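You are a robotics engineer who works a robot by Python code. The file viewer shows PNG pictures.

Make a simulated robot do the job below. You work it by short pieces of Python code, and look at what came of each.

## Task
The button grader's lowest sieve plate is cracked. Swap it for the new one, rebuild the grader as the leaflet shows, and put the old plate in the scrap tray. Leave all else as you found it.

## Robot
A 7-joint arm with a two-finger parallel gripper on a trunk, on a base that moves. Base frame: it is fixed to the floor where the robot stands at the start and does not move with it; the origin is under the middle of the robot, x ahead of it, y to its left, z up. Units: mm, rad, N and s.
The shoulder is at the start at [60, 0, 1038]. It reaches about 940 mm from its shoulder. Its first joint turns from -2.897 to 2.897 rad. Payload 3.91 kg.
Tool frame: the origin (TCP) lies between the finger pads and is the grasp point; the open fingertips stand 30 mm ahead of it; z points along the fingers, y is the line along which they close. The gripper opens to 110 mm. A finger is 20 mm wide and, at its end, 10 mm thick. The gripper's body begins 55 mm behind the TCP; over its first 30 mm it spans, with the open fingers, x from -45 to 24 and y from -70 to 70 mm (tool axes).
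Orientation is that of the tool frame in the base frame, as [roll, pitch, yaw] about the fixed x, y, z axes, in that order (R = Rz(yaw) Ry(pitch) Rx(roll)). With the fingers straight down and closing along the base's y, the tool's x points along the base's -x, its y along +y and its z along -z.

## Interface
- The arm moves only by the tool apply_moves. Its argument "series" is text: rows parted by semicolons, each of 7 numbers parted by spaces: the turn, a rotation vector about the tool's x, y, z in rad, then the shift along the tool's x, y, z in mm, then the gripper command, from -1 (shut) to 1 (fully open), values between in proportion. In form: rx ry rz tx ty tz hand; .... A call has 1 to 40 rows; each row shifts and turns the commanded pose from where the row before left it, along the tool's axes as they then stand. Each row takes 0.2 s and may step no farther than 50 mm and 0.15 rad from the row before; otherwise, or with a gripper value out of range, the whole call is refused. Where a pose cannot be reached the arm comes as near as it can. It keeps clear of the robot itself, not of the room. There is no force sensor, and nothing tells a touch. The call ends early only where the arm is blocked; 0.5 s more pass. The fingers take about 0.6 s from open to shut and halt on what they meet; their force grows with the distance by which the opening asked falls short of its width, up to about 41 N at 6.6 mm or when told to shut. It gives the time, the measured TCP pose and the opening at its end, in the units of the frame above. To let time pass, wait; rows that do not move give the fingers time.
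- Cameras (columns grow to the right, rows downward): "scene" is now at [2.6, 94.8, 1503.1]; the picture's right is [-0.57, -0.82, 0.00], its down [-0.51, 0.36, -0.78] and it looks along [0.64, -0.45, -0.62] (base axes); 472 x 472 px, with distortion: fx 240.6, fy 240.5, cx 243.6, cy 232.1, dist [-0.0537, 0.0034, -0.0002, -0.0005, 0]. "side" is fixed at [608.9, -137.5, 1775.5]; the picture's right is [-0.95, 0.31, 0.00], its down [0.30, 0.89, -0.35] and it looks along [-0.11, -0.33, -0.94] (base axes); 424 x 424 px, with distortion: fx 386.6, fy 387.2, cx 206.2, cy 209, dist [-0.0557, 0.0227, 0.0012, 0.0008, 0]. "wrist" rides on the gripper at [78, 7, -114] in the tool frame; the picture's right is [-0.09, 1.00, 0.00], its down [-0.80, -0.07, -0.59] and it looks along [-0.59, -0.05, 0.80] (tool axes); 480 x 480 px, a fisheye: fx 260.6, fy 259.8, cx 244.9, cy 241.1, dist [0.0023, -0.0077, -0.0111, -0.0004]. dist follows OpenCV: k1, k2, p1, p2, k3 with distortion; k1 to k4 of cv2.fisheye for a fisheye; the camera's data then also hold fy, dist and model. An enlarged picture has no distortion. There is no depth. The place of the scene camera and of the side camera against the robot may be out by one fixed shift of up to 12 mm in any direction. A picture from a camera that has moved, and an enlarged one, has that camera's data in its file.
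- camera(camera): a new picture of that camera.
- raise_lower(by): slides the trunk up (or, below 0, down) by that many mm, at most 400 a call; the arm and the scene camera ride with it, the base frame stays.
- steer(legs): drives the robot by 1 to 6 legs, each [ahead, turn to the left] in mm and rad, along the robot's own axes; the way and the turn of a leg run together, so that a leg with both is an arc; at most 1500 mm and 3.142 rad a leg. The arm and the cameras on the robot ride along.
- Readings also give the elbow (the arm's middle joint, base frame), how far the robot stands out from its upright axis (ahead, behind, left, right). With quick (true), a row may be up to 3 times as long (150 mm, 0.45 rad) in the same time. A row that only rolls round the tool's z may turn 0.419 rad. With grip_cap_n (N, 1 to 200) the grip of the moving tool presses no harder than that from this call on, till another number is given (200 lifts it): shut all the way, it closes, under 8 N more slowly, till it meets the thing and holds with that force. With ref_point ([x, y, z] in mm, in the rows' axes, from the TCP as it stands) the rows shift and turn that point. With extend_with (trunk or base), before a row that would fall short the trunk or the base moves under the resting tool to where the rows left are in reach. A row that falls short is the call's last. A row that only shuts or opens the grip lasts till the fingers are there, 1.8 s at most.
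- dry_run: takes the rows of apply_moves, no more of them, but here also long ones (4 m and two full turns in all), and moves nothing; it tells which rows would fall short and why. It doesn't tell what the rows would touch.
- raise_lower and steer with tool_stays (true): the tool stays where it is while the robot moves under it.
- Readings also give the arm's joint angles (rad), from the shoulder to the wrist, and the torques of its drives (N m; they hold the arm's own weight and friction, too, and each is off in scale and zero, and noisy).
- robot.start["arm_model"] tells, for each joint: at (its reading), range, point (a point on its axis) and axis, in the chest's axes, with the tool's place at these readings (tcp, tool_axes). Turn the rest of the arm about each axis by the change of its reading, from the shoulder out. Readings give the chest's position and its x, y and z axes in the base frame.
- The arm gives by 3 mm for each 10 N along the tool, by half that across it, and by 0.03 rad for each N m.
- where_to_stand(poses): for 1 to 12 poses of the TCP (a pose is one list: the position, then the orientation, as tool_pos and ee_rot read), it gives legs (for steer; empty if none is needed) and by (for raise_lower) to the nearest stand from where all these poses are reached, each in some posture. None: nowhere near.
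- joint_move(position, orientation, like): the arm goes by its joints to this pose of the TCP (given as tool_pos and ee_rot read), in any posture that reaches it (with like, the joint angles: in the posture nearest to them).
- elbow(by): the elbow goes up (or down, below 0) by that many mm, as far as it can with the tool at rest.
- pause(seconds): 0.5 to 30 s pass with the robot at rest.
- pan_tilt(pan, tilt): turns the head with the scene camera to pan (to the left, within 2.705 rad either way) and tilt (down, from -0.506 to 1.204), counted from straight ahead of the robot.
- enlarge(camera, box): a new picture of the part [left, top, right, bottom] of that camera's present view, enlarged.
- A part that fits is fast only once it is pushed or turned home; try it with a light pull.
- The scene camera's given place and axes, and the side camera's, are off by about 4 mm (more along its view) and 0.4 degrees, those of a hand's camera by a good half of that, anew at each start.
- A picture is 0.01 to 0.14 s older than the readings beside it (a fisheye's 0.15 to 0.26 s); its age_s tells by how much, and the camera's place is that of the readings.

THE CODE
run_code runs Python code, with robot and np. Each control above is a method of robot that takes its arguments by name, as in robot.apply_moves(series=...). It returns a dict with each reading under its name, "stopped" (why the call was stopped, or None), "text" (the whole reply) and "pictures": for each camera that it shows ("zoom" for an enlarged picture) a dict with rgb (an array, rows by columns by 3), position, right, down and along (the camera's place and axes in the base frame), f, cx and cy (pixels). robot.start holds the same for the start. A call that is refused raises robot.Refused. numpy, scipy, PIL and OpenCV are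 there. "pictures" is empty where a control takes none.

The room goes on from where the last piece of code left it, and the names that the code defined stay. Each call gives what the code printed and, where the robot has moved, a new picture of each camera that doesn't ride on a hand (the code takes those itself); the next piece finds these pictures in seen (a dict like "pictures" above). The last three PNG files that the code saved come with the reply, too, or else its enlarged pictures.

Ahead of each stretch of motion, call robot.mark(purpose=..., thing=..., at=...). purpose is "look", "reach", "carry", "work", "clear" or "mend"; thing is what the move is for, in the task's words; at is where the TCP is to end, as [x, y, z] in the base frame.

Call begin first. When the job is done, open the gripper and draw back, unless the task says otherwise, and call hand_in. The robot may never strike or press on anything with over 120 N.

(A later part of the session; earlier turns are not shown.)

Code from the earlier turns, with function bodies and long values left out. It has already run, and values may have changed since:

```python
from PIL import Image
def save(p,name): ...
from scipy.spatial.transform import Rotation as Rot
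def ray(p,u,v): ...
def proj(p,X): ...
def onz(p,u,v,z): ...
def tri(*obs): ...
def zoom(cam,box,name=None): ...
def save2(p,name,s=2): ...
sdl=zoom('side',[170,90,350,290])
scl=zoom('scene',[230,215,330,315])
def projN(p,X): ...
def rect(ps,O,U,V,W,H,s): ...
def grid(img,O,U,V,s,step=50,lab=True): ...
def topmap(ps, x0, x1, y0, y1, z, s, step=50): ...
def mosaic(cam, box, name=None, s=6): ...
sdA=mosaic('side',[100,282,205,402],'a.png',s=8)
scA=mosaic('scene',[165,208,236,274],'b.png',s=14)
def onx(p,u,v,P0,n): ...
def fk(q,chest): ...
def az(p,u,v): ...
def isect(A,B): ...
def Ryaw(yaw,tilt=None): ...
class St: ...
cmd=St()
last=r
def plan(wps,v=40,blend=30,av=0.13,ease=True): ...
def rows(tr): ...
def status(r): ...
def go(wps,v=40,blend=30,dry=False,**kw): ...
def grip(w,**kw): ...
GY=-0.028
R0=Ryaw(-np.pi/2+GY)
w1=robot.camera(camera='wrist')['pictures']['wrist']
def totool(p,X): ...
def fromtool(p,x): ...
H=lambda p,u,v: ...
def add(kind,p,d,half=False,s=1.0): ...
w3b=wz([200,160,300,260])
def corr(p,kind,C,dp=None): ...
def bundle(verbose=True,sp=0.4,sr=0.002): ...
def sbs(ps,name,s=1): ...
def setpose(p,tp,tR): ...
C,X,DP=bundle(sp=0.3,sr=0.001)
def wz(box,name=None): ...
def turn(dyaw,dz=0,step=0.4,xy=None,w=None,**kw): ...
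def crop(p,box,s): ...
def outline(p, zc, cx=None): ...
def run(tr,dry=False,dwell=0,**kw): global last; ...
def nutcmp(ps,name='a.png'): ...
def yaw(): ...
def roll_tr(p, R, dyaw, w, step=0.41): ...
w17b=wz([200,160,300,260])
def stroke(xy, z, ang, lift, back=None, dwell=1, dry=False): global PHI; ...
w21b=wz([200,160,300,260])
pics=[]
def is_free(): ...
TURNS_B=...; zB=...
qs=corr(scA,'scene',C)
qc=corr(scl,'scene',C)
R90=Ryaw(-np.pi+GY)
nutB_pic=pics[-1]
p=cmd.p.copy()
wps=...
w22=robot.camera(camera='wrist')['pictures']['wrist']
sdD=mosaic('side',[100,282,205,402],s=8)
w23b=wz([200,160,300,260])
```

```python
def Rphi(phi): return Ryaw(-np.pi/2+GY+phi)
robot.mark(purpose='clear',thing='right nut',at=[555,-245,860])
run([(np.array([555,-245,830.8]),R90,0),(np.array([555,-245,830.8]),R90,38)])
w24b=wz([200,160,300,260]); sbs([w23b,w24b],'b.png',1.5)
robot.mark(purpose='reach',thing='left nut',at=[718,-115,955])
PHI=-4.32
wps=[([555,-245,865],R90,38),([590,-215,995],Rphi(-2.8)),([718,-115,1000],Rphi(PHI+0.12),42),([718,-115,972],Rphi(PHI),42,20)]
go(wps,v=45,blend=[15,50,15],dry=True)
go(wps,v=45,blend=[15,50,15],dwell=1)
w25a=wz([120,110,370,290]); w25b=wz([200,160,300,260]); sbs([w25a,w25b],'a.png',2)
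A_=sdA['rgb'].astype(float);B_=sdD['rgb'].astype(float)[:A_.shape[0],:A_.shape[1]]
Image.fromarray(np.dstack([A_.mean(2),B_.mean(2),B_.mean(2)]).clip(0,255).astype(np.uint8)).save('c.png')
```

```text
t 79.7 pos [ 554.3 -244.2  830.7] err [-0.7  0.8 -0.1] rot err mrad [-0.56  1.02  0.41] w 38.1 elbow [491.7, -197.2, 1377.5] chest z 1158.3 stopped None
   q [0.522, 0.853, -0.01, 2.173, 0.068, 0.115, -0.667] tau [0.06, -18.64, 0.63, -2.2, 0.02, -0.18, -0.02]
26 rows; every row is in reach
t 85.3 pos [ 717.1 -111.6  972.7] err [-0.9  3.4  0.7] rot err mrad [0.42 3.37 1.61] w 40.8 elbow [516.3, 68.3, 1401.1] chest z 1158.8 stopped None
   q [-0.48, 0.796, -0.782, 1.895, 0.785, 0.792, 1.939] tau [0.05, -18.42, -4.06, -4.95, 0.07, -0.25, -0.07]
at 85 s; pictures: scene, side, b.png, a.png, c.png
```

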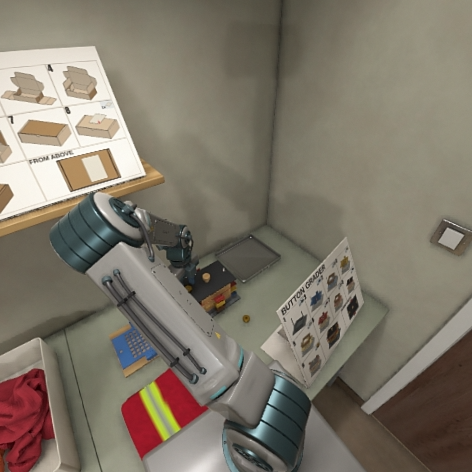

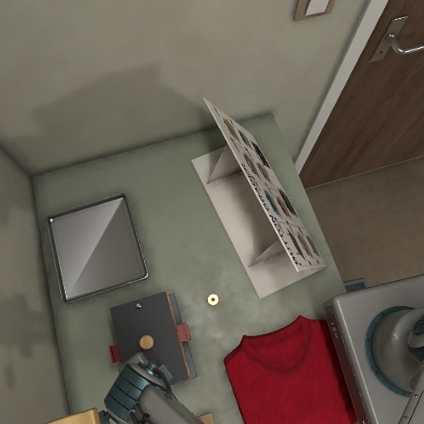

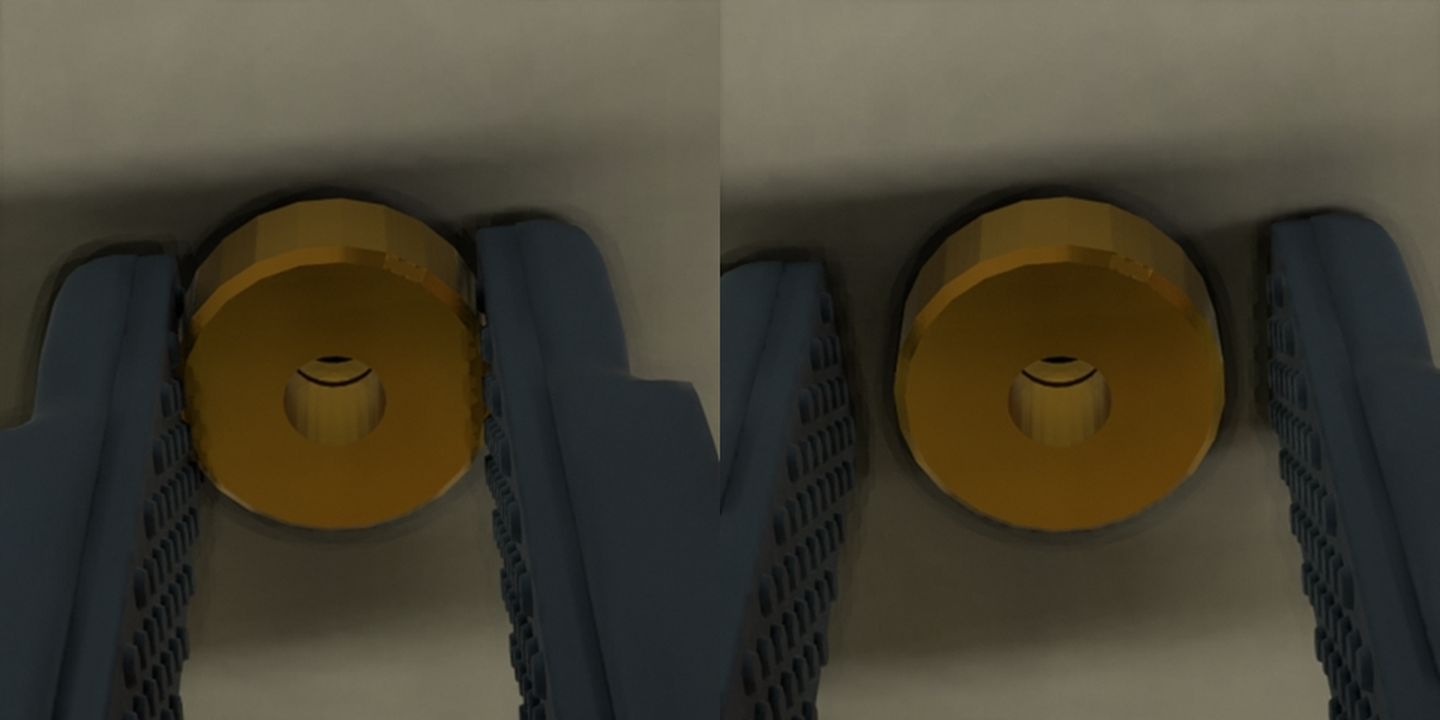

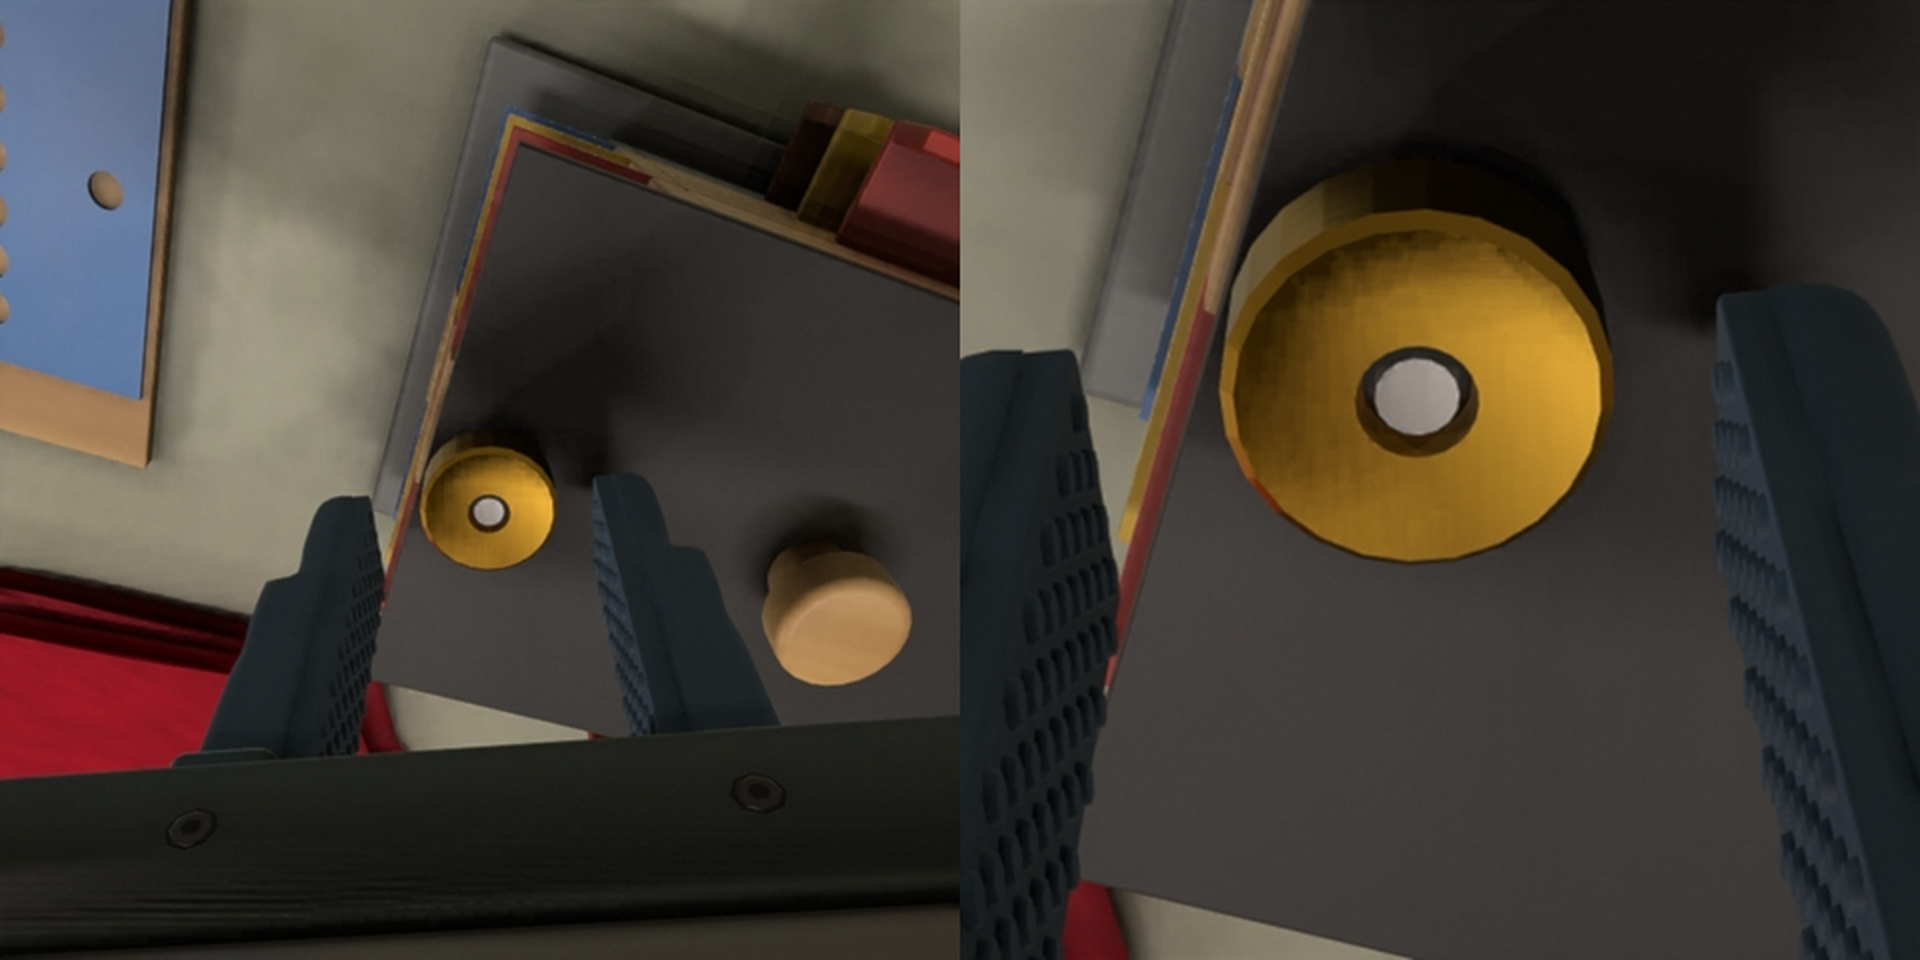

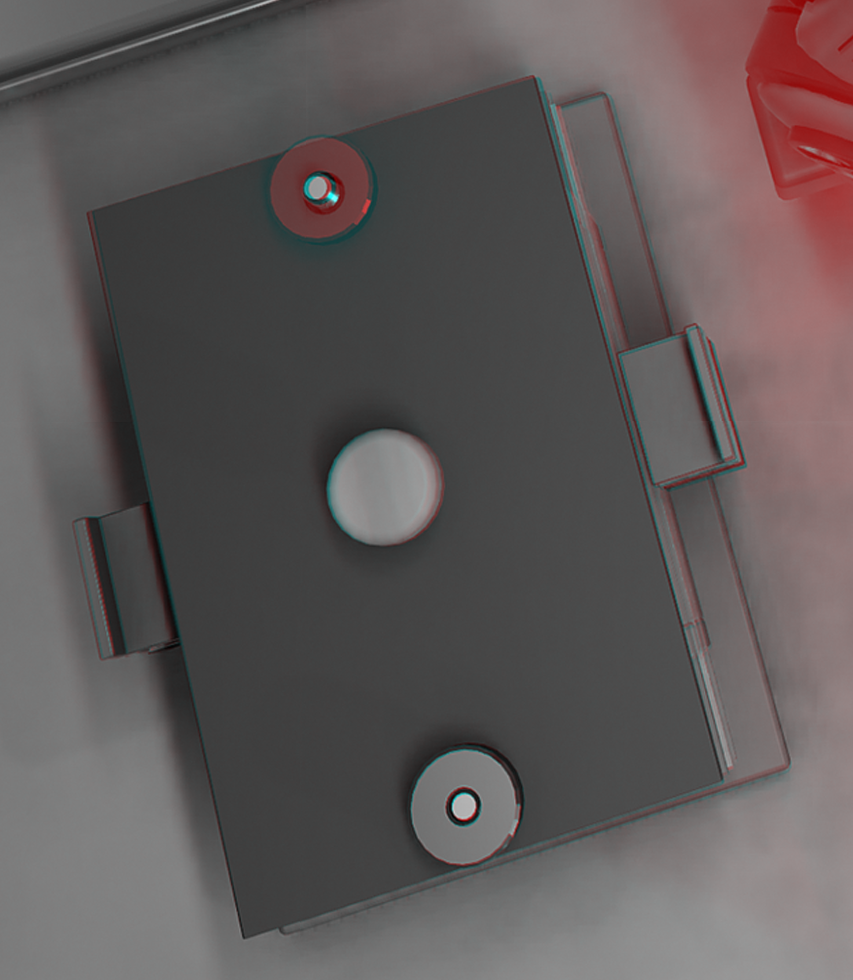

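```python
def W(p): return corr(p,'wrist',C)
pa=onz(*H(W(w25b),457,397),935.4); print(pa,totool(w25b,pa))
print('B by same method',onz(*H(W(w3b),435,487),935.4), onz(W(w17b),(1071-720)/1.5,398/1.5,935.4), w17b['tp'])
print(onz(*H(W(w25a),520,143),920.7),onz(*H(W(w25a),368,680),920.7))
```

```text
[ 719.37 -115.44  935.4 ] [ 1.13  0.9  36.6 ]
B by same method [ 713.62 -270.03  935.4 ] [ 715.11 -270.33  935.4 ] [ 714.  -269.4  954.6]
[ 780.78 -103.26  920.7 ] [ 658.38 -101.26  920.7 ]
at 85 s; pictures: none, as the robot has not moved
```

```python
AXY=[718.6,-115.3]
go([([*AXY,954.6],None,36)],v=12)
grip(0)
w26b=wz([200,160,300,260])
robot.mark(purpose='work',thing='left nut',at=[*AXY,956])
p=cmd.p.copy(); tr=[(p,Rot.from_rotvec([0,0,a_])*cmd.R,0) for a_ in (0.05,0.15,0.28,0.42,0.56,0.7)]
run(tr); PHI+=0.7
w27b=wz([200,160,300,260]); nutcmp([w17b,w26b,w27b])
```

```text
t 86.3 pos [ 717.1 -113.4  955.3] err [-1.5  1.9  0.7] rot err mrad [0.42 3.37 1.61] w 35.9 elbow [529.0, 65.4, 1395.6] chest z 1158.8 stopped None
   q [-0.459, 0.826, -0.75, 1.892, 0.813, 0.763, 1.918] tau [-0.2, -19.35, -4.05, -4.71, 0.07, -0.23, -0.06]
t 86.9 pos [ 717.1 -113.3  955.4] err [-1.5  2.   0.8] rot err mrad [0.42 3.37 1.61] w 24.9 elbow [529.0, 65.4, 1395.6] chest z 1158.8 stopped None
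   q [-0.459, 0.827, -0.75, 1.892, 0.813, 0.763, 1.918] tau [-0.44, -18.92, -4.0, -5.17, 0.1, -0.33, 0.0]
t 88.5 pos [ 717.  -113.   955.5] err [-1.6  2.3  0.9] rot err mrad [-1.37  3.72 -0.39] w 24.9 elbow [519.4, 38.5, 1408.5] chest z 1156.1 stopped None
   q [-0.36, 0.766, -0.607, 1.892, 0.661, 0.696, 1.335] tau [0.32, -19.58, -3.12, -6.31, 0.03, -0.49, -0.04]
at 88 s; pictures: scene, side, a.png
```

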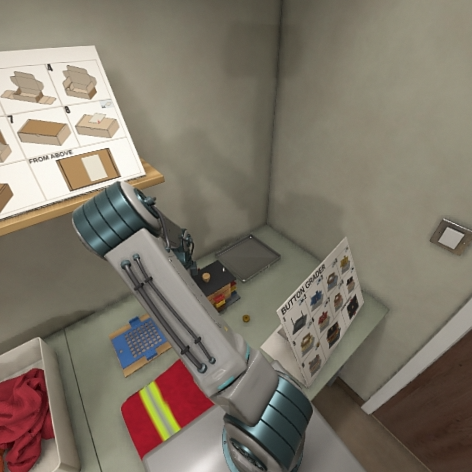

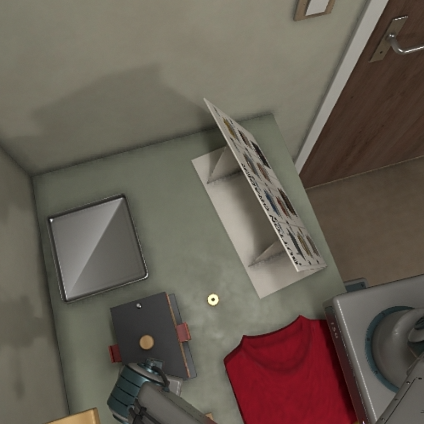

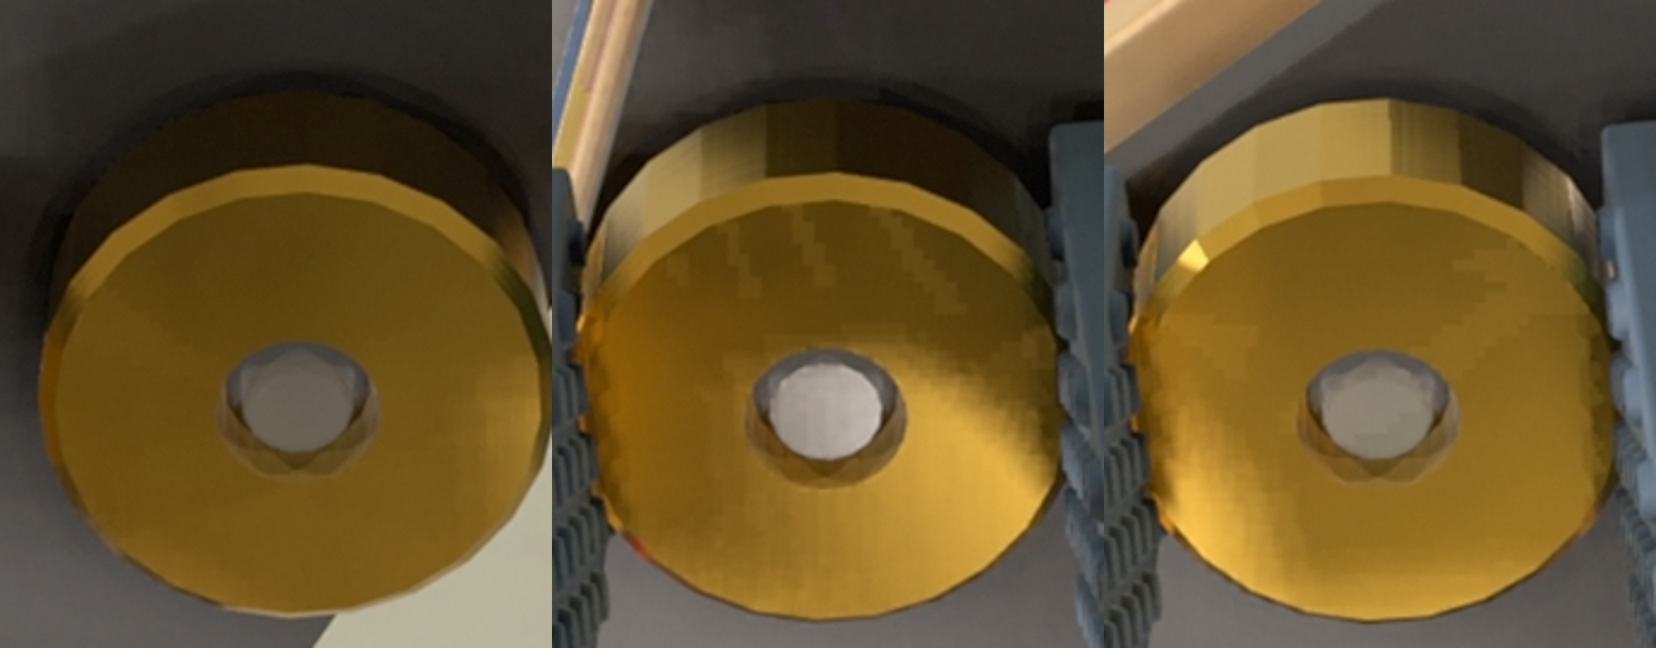

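```python
p=cmd.p+[0,0,2]; R=Rot.from_rotvec([0,0,0.14])*cmd.R
ang=1.6-PHI
tr=[(p,R,0)]+roll_tr(p,R,ang-0.14,0)
run(tr,dry=True); run(tr); PHI+=ang
TURNS_A=(ang+0.7)/2/np.pi; zA=954.6; pics=[wz([200,160,300,260])]
for i in range(3):
    zA+=1.15; stroke(AXY,zA,2*np.pi,3.6); TURNS_A+=1
    pics.append(wz([200,160,300,260]))
    if last['tool_pos'][2]-cmd.p[2]>-0.3: print('free?'); break
nutcmp(pics[-3:]); print(TURNS_A,PHI)
```

```text
15 rows; every row is in reach
t 91.9 pos [ 717.8 -114.   955. ] err [-0.8  1.3 -1.6] rot err mrad [ 0.41 -1.    0.8 ] w 24.9 elbow [475.0, -187.1, 1405.0] chest z 1158.1 stopped None
   q [0.611, 0.787, 0.668, 1.894, -0.73, 0.721, -2.751] tau [0.23, -20.62, 5.52, -6.86, -0.24, -0.52, -0.08]
t 96.8 pos [ 717.8 -114.1  955.2] err [-0.8   1.2  -0.55] rot err mrad [ 2.59 -2.   -1.2 ] w 24.9 elbow [528.3, 84.1, 1387.6] chest z 1156.4 stopped None
   q [-0.513, 0.859, -0.833, 1.897, 0.895, 0.805, 2.222] tau [-0.95, -18.71, -3.89, -4.36, -0.01, 0.21, -0.11]
t 100.8 pos [ 718.4 -112.8  957.5] err [-0.2   2.5  -1.85] rot err mrad [-5.59 -0.02  5.8 ] w 24.9 elbow [474.3, -179.2, 1407.8] chest z 1156.9 stopped None
   q [0.595, 0.775, 0.649, 1.895, -0.707, 0.714, -2.772] tau [0.63, -23.33, 6.26, -8.81, -0.36, -0.54, -0.08]
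t 105.8 pos [ 718.9 -112.9  957. ] err [0.3 2.4 0.1] rot err mrad [ 2.59  0.   -2.2 ] w 24.9 elbow [529.5, 85.5, 1382.6] chest z 1156.2 stopped None
   q [-0.517, 0.864, -0.841, 1.892, 0.894, 0.817, 2.227] tau [0.26, -18.9, -4.45, -4.87, 0.04, -0.02, -0.1]
t 109.8 pos [ 717.6 -112.6  957. ] err [-1.   2.7 -3.5] rot err mrad [-0.41 -1.   -1.2 ] w 24.9 elbow [474.0, -183.0, 1409.6] chest z 1158.6 stopped None
   q [0.602, 0.778, 0.658, 1.895, -0.712, 0.716, -2.765] tau [-0.02, -22.06, 6.05, -6.66, -0.02, -0.43, -0.04]
t 114.8 pos [ 716.8 -113.2  957.6] err [-1.8   2.1  -0.45] rot err mrad [ 1.59 -1.   -2.2 ] w 24.9 elbow [528.5, 83.1, 1389.1] chest z 1156.6 stopped None
   q [-0.518, 0.859, -0.843, 1.895, 0.894, 0.815, 2.224] tau [-0.26, -18.06, -4.65, -5.04, 0.09, -0.22, -0.06]
t 118.8 pos [ 716.4 -112.5  959.5] err [-2.2   2.8  -2.15] rot err mrad [-0.59 -1.    3.8 ] w 24.9 elbow [472.6, -178.5, 1411.2] chest z 1157.0 stopped None
   q [0.59, 0.766, 0.642, 1.895, -0.689, 0.714, -2.786] tau [0.76, -23.72, 5.6, -9.09, -0.48, -0.65, -0.08]
3.9421972631040205 1.6000000000000005
at 119 s; pictures: scene, side, a.png
```

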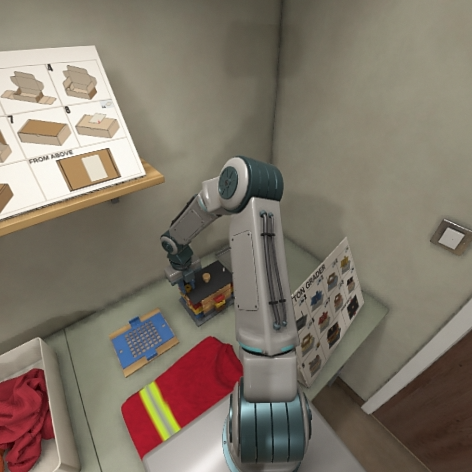

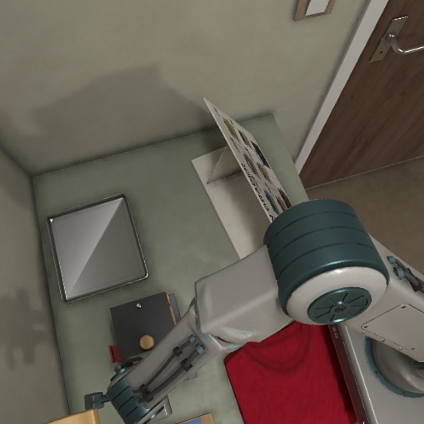

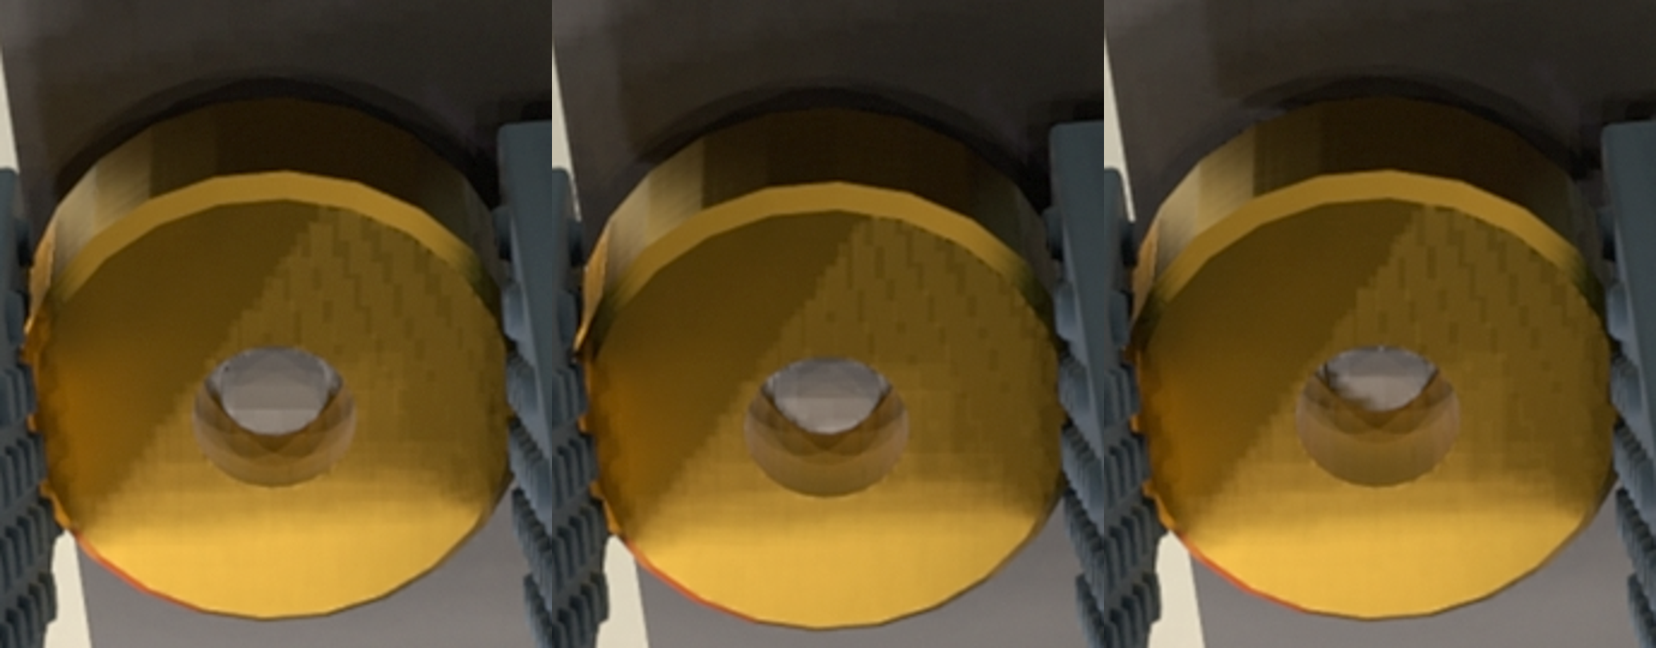

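```python
stroke(AXY,959.3,-np.pi/2-(PHI-2*np.pi),4,back=2*np.pi); print(PHI)
pics.append(wz([200,160,300,260])); nutcmp(pics[-2:]+[nutB_pic])
```

```text
t 123.8 pos [ 717.9 -112.2  959.3] err [-0.7  3.1  0. ] rot err mrad [ 2.6 -4.   0.8] w 24.9 elbow [533.6, 87.0, 1383.0] chest z 1156.6 stopped None
   q [-0.527, 0.867, -0.857, 1.894, 0.908, 0.826, 2.215] tau [-0.76, -18.59, -4.15, -5.09, 0.14, -0.01, -0.03]
t 126.2 pos [ 716.6 -113.5  962.7] err [-2.   1.8 -0.6] rot err mrad [1.75 5.96 2.4 ] w 24.9 elbow [499.6, -42.9, 1434.3] chest z 1156.9 stopped None
   q [-0.007, 0.66, -0.141, 1.892, 0.152, 0.607, -0.305] tau [-0.47, -19.98, -0.34, -7.55, 0.16, -0.73, 0.0]
-1.5707963267948966
at 126 s; pictures: scene, side, a.png
```

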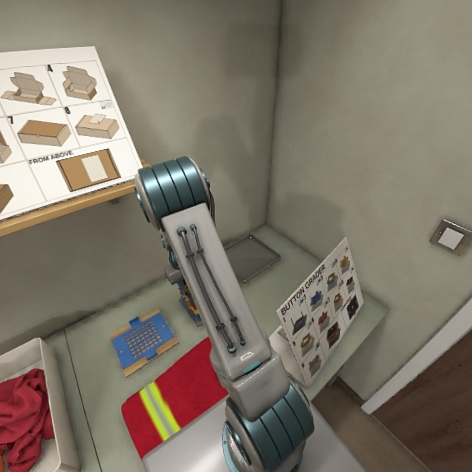

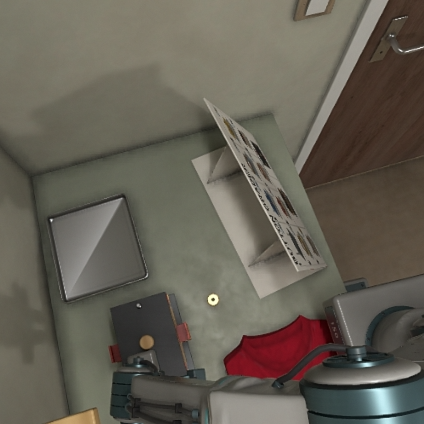

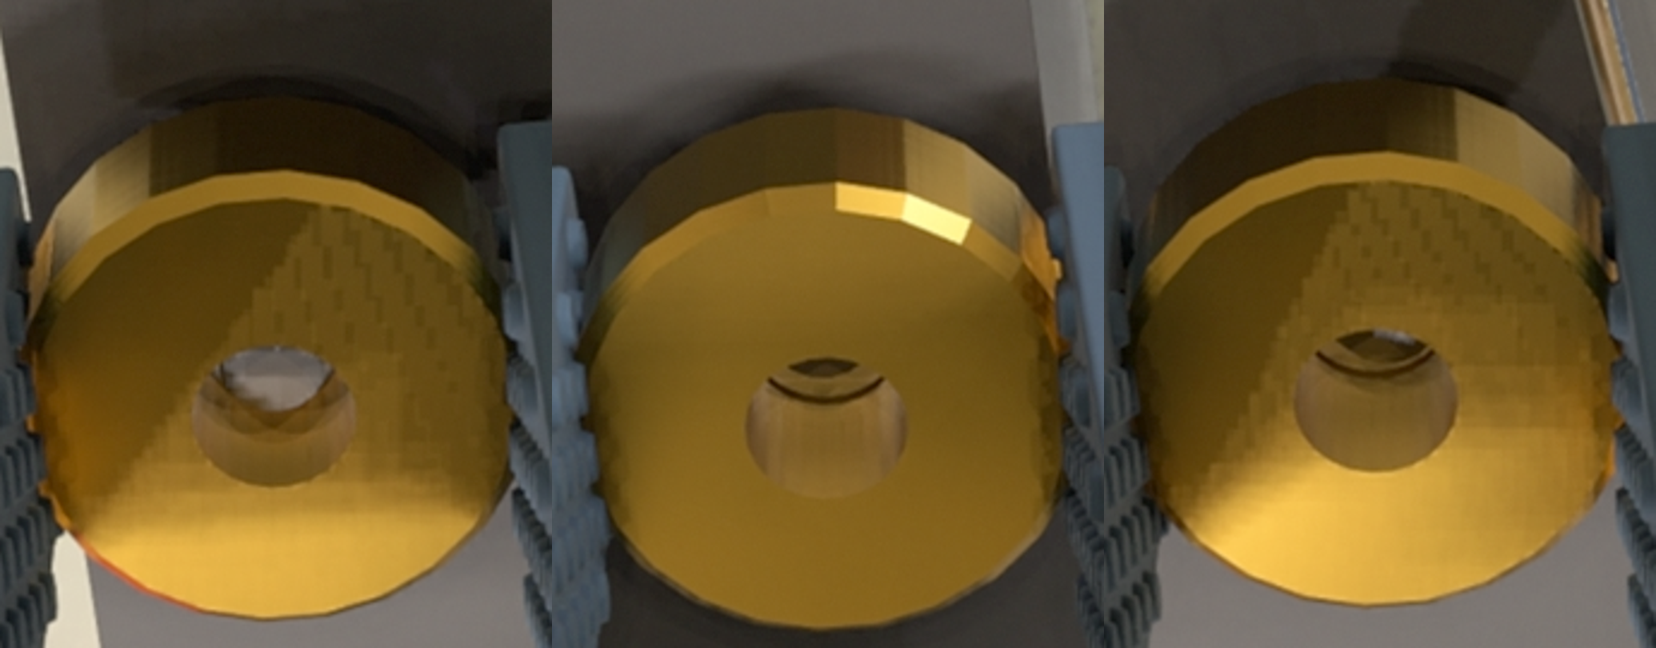

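```python
nutA_pic=pics[-1]
NA=np.array([555,-188,830.8]); NB=np.array([555,-245,830.8])
robot.mark(purpose='carry',thing='left nut',at=list(NA))
p=cmd.p.copy()
wps=[(p+[0,0,14],None,0,12),(p+[0,0,26],None,0),([557,-186,980],R90),([555,-188,850],R90),(NA,R90,0,10)]
go(wps,v=45,blend=[5,12,60,5],dry=True)
go(wps,v=45,blend=[5,12,60,5])
robot.mark(purpose='clear',thing='left nut',at=[555,-188,870])
grip(36)
w28b=wz([200,160,300,260]); w28a=wz([120,110,370,290])
sdE=mosaic('side',[100,282,205,402],s=8); save(sdE,'b.png'); sbs([w28a,w28b],'a.png',1.5)
```

```text
12 rows; every row is in reach
t 128.8 pos [ 552.6 -185.7  831.1] err [-2.4  2.3  0.3] rot err mrad [-0.59  0.02 -0.59] w 24.9 elbow [509.2, -160.2, 1383.1] chest z 1157.0 stopped None
   q [0.389, 0.834, -0.01, 2.269, 0.178, 0.038, -0.646] tau [0.04, -15.59, 0.84, -1.63, -0.01, -0.3, 0.0]
t 130.0 pos [ 553.3 -186.2  830.5] err [-1.7  1.8 -0.3] rot err mrad [-0.65 -1.98 -0.59] w 35.8 elbow [510.3, -160.2, 1382.4] chest z 1156.9 stopped None
   q [0.391, 0.836, -0.01, 2.269, 0.176, 0.035, -0.646] tau [0.04, -18.03, 0.52, -1.51, -0.07, -0.02, -0.07]
at 130 s; pictures: scene, side, b.png, a.png
```

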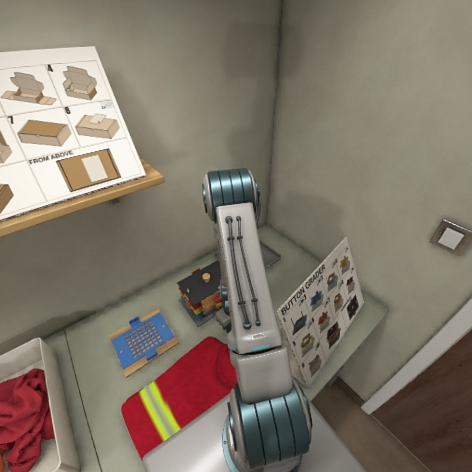

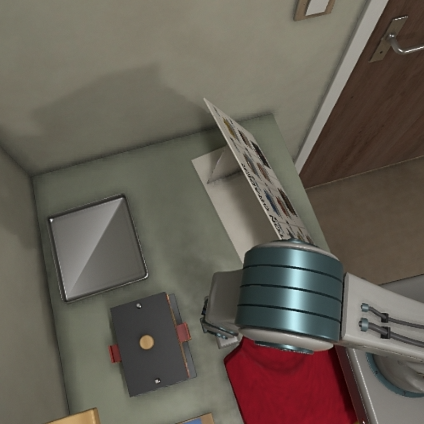

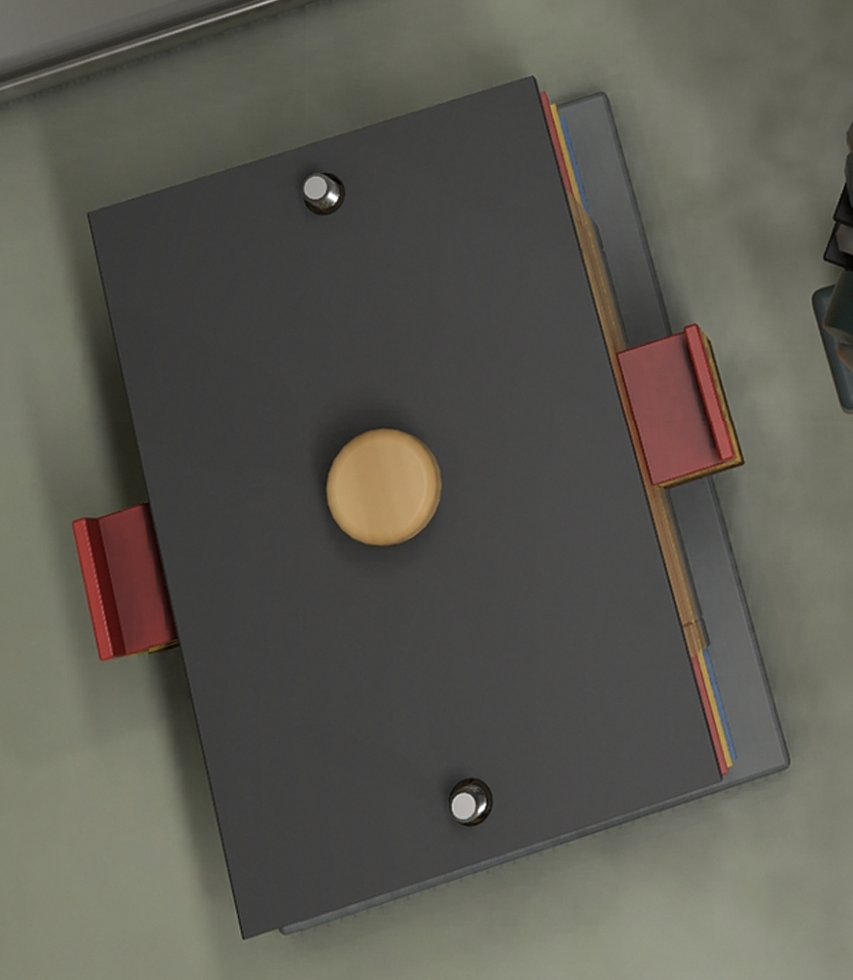

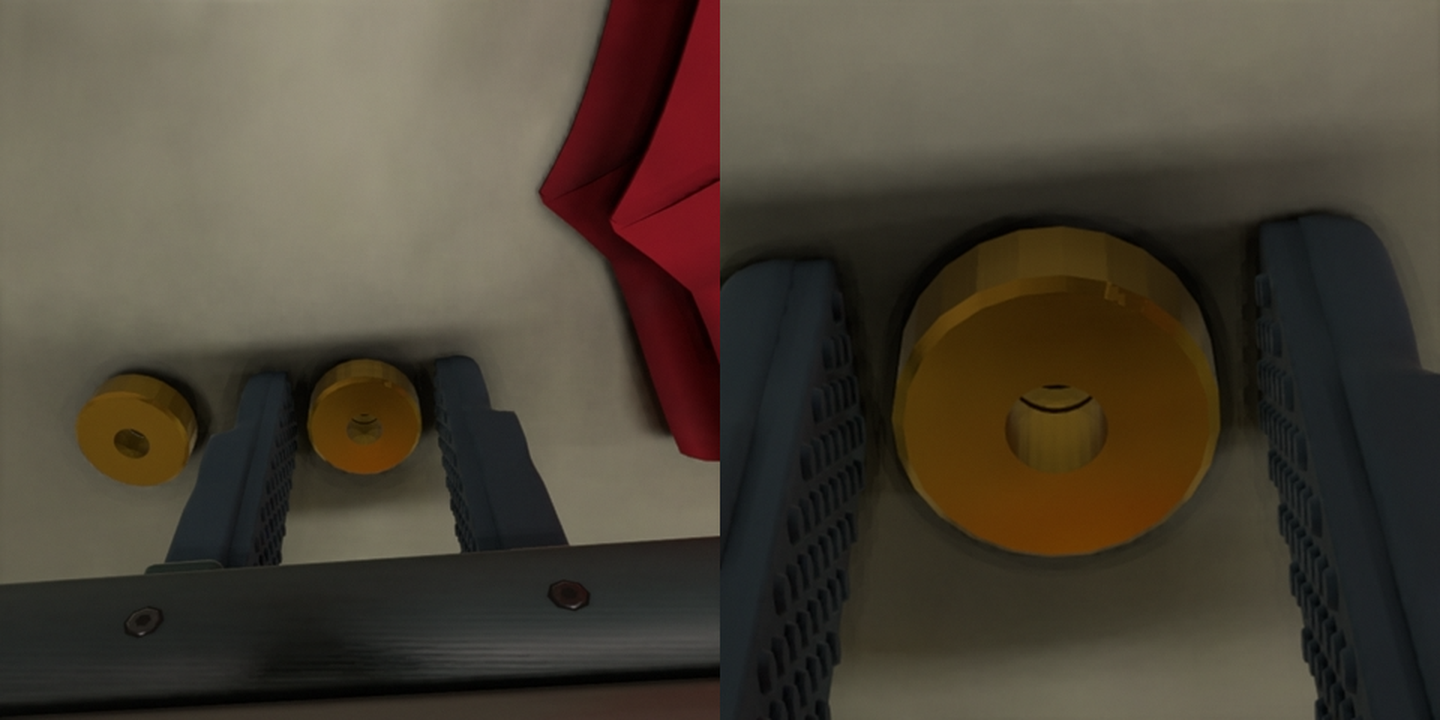

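```python
GY=-0.025; R0=Ryaw(-np.pi/2+GY); R90=Ryaw(-np.pi+GY)
GC=np.array([716.3,-192.5])
LIDG=np.array([*GC,956.])
robot.mark(purpose='reach',thing='lid',at=list(LIDG))
wps=[([555,-188,860],R90,36),([565,-188,995],R90,46),([*GC,997],R90,46),(LIDG,R90,44,20)]
go(wps,v=45,blend=[10,60,16],dwell=1)
WB=[60,100,430,290]
l1=wz(WB); l1c=wz([200,160,300,260]); l1a=wz([80,165,160,245]); l1b=wz([330,145,410,225])
save2(l1,'a.png'); sbs([l1a,l1c,l1b],'b.png',1.2)
```

```text
t 132.7 pos [ 714.4 -191.1  953.6] err [-1.9  1.4 -2.4] rot err mrad [ 0.7   3.98 -1.59] w 44.4 elbow [504.3, -88.3, 1423.7] chest z 1156.8 stopped None
   q [0.147, 0.709, -0.143, 1.822, 0.157, 0.627, -0.456] tau [-0.04, -20.09, -0.1, -5.74, 0.1, -0.22, -0.06]
at 133 s; pictures: scene, side, a.png, b.png
```

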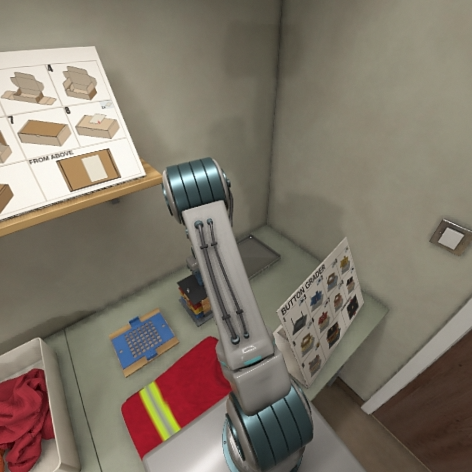

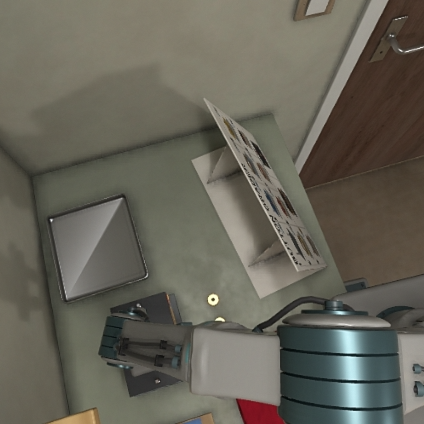

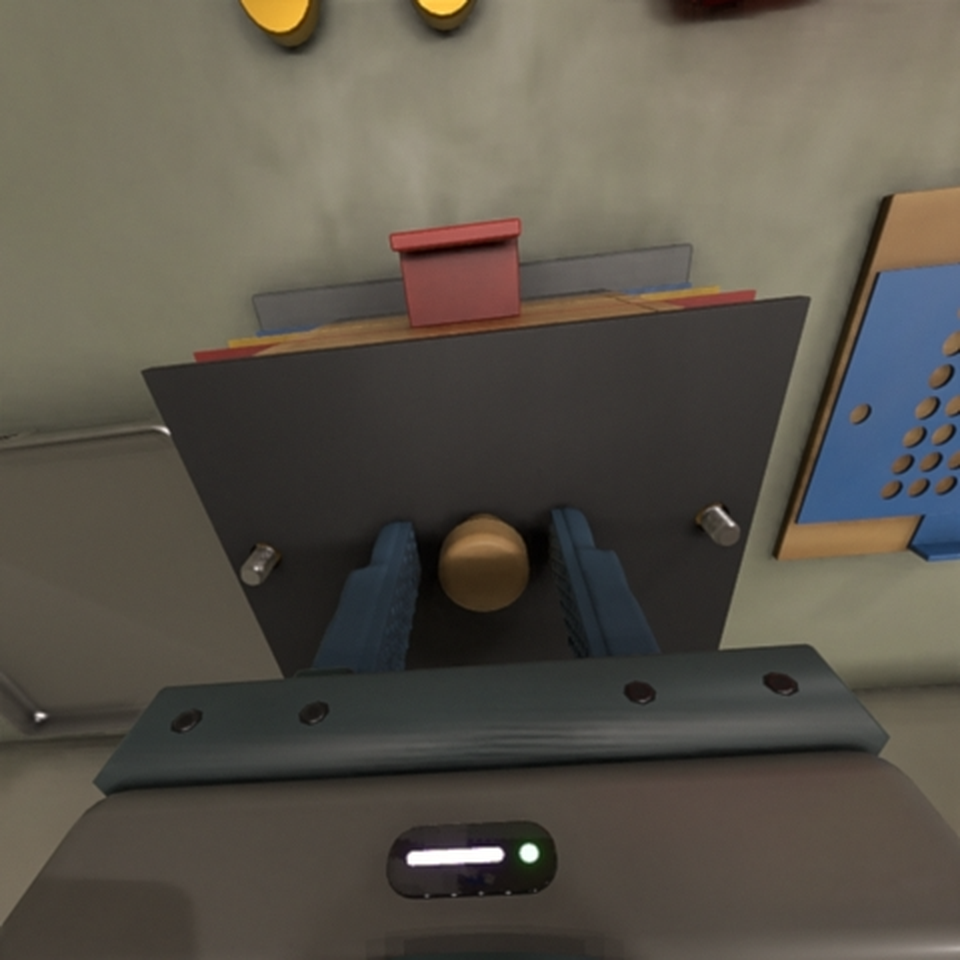

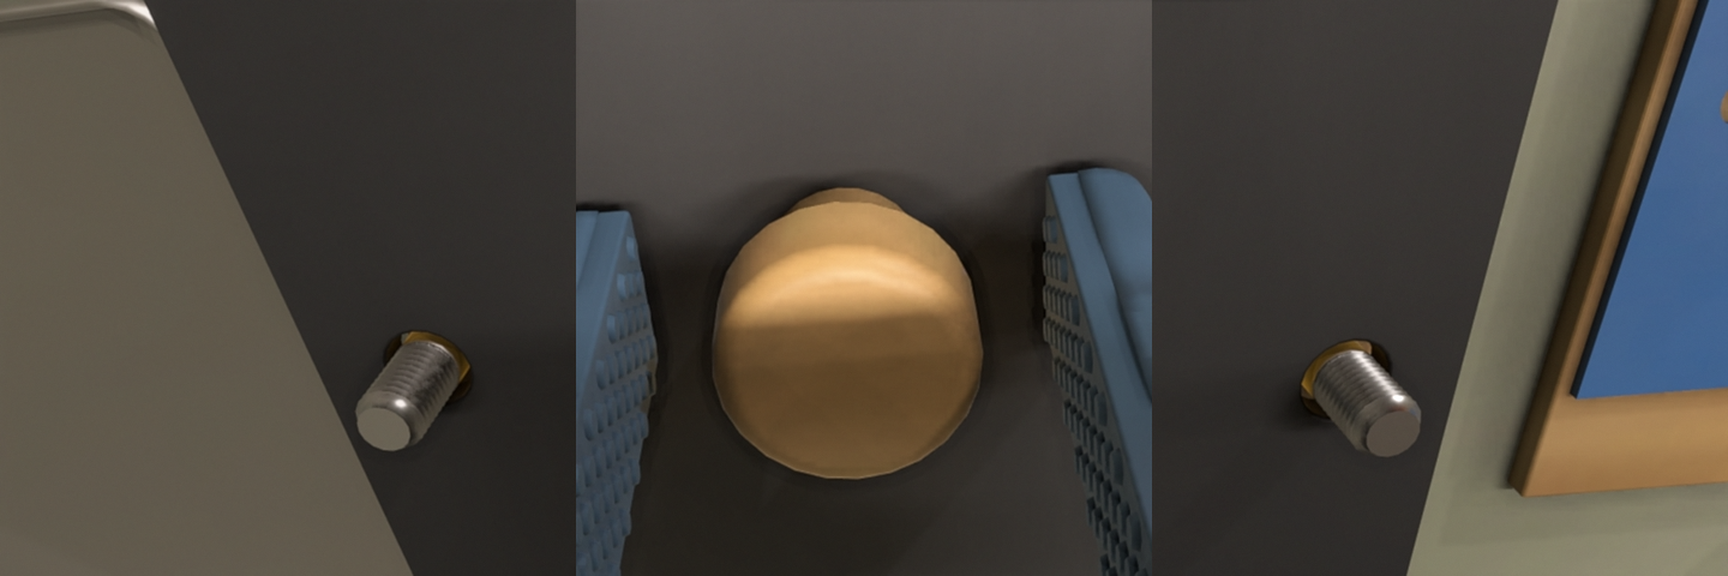

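```python
S_=lambda p,u,v,s:(p,(u+0.5)/s-0.5,(v+0.5)/s-0.5)
PBt=onz(*S_(W(l1a),384,428,1.2),935.4); PAt=onz(*S_(W(l1b),240,433,1.2),935.4); print(PAt,PBt,(PAt+PBt)/2,np.linalg.norm(PAt-PBt),np.arctan2(PBt[0]-PAt[0],PAt[1]-PBt[1]))
for uv in [(142,372),(809,297)]: print(onz(*H(W(l1),*uv),920.7))
for uv in [(390,236),(520,220),(392,250),(520,234)]: print('lip',onz(*H(W(l1),*uv),905.5))
grip(0)
l2=wz(WB); l2a=wz([80,165,160,245]); l2b=wz([330,145,410,225])
robot.mark(purpose='carry',thing='lid',at=[590,-580,840])
go([(LIDG+[0,0,32],)],v=12,dwell=1)
l3=wz(WB); l3a=wz([80,165,160,245]); l3b=wz([330,145,410,225])
sbs([l2,l3],'a.png',1.8); sbs([l2a,l3a,l2b,l3b],'b.png',1)
```

```text
[ 718.01 -114.43  935.4 ] [ 715.17 -270.33  935.4 ] [ 716.59 -192.38  935.4 ] 155.91918856058507 -0.018248401193413213
[ 653.58 -283.11  920.7 ]
[656.48 -99.71 920.7 ]
lip [ 630.94 -208.41  905.5 ]
lip [ 631.56 -173.07  905.5 ]
lip [ 633.99 -208.54  905.5 ]
lip [ 634.51 -173.26  905.5 ]
t 133.3 pos [ 714.5 -191.1  953.8] err [-1.8  1.4 -2.2] rot err mrad [ 0.7   3.98 -1.59] w 26.8 elbow [504.3, -88.3, 1423.7] chest z 1156.8 stopped None
   q [0.147, 0.707, -0.143, 1.822, 0.157, 0.627, -0.456] tau [-0.67, -19.68, -0.36, -6.06, -0.04, -0.06, 0.01]
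t 134.5 pos [ 715.2 -190.8  988.3] err [-1.1  1.7  0.3] rot err mrad [ 0.7   3.98 -1.59] w 26.8 elbow [490.2, -79.2, 1439.7] chest z 1156.7 stopped None
   q [0.136, 0.644, -0.154, 1.82, 0.145, 0.691, -0.443] tau [0.16, -20.39, -0.29, -6.31, -0.01, -0.14, -0.06]
at 135 s; pictures: scene, side, a.png, b.png
```

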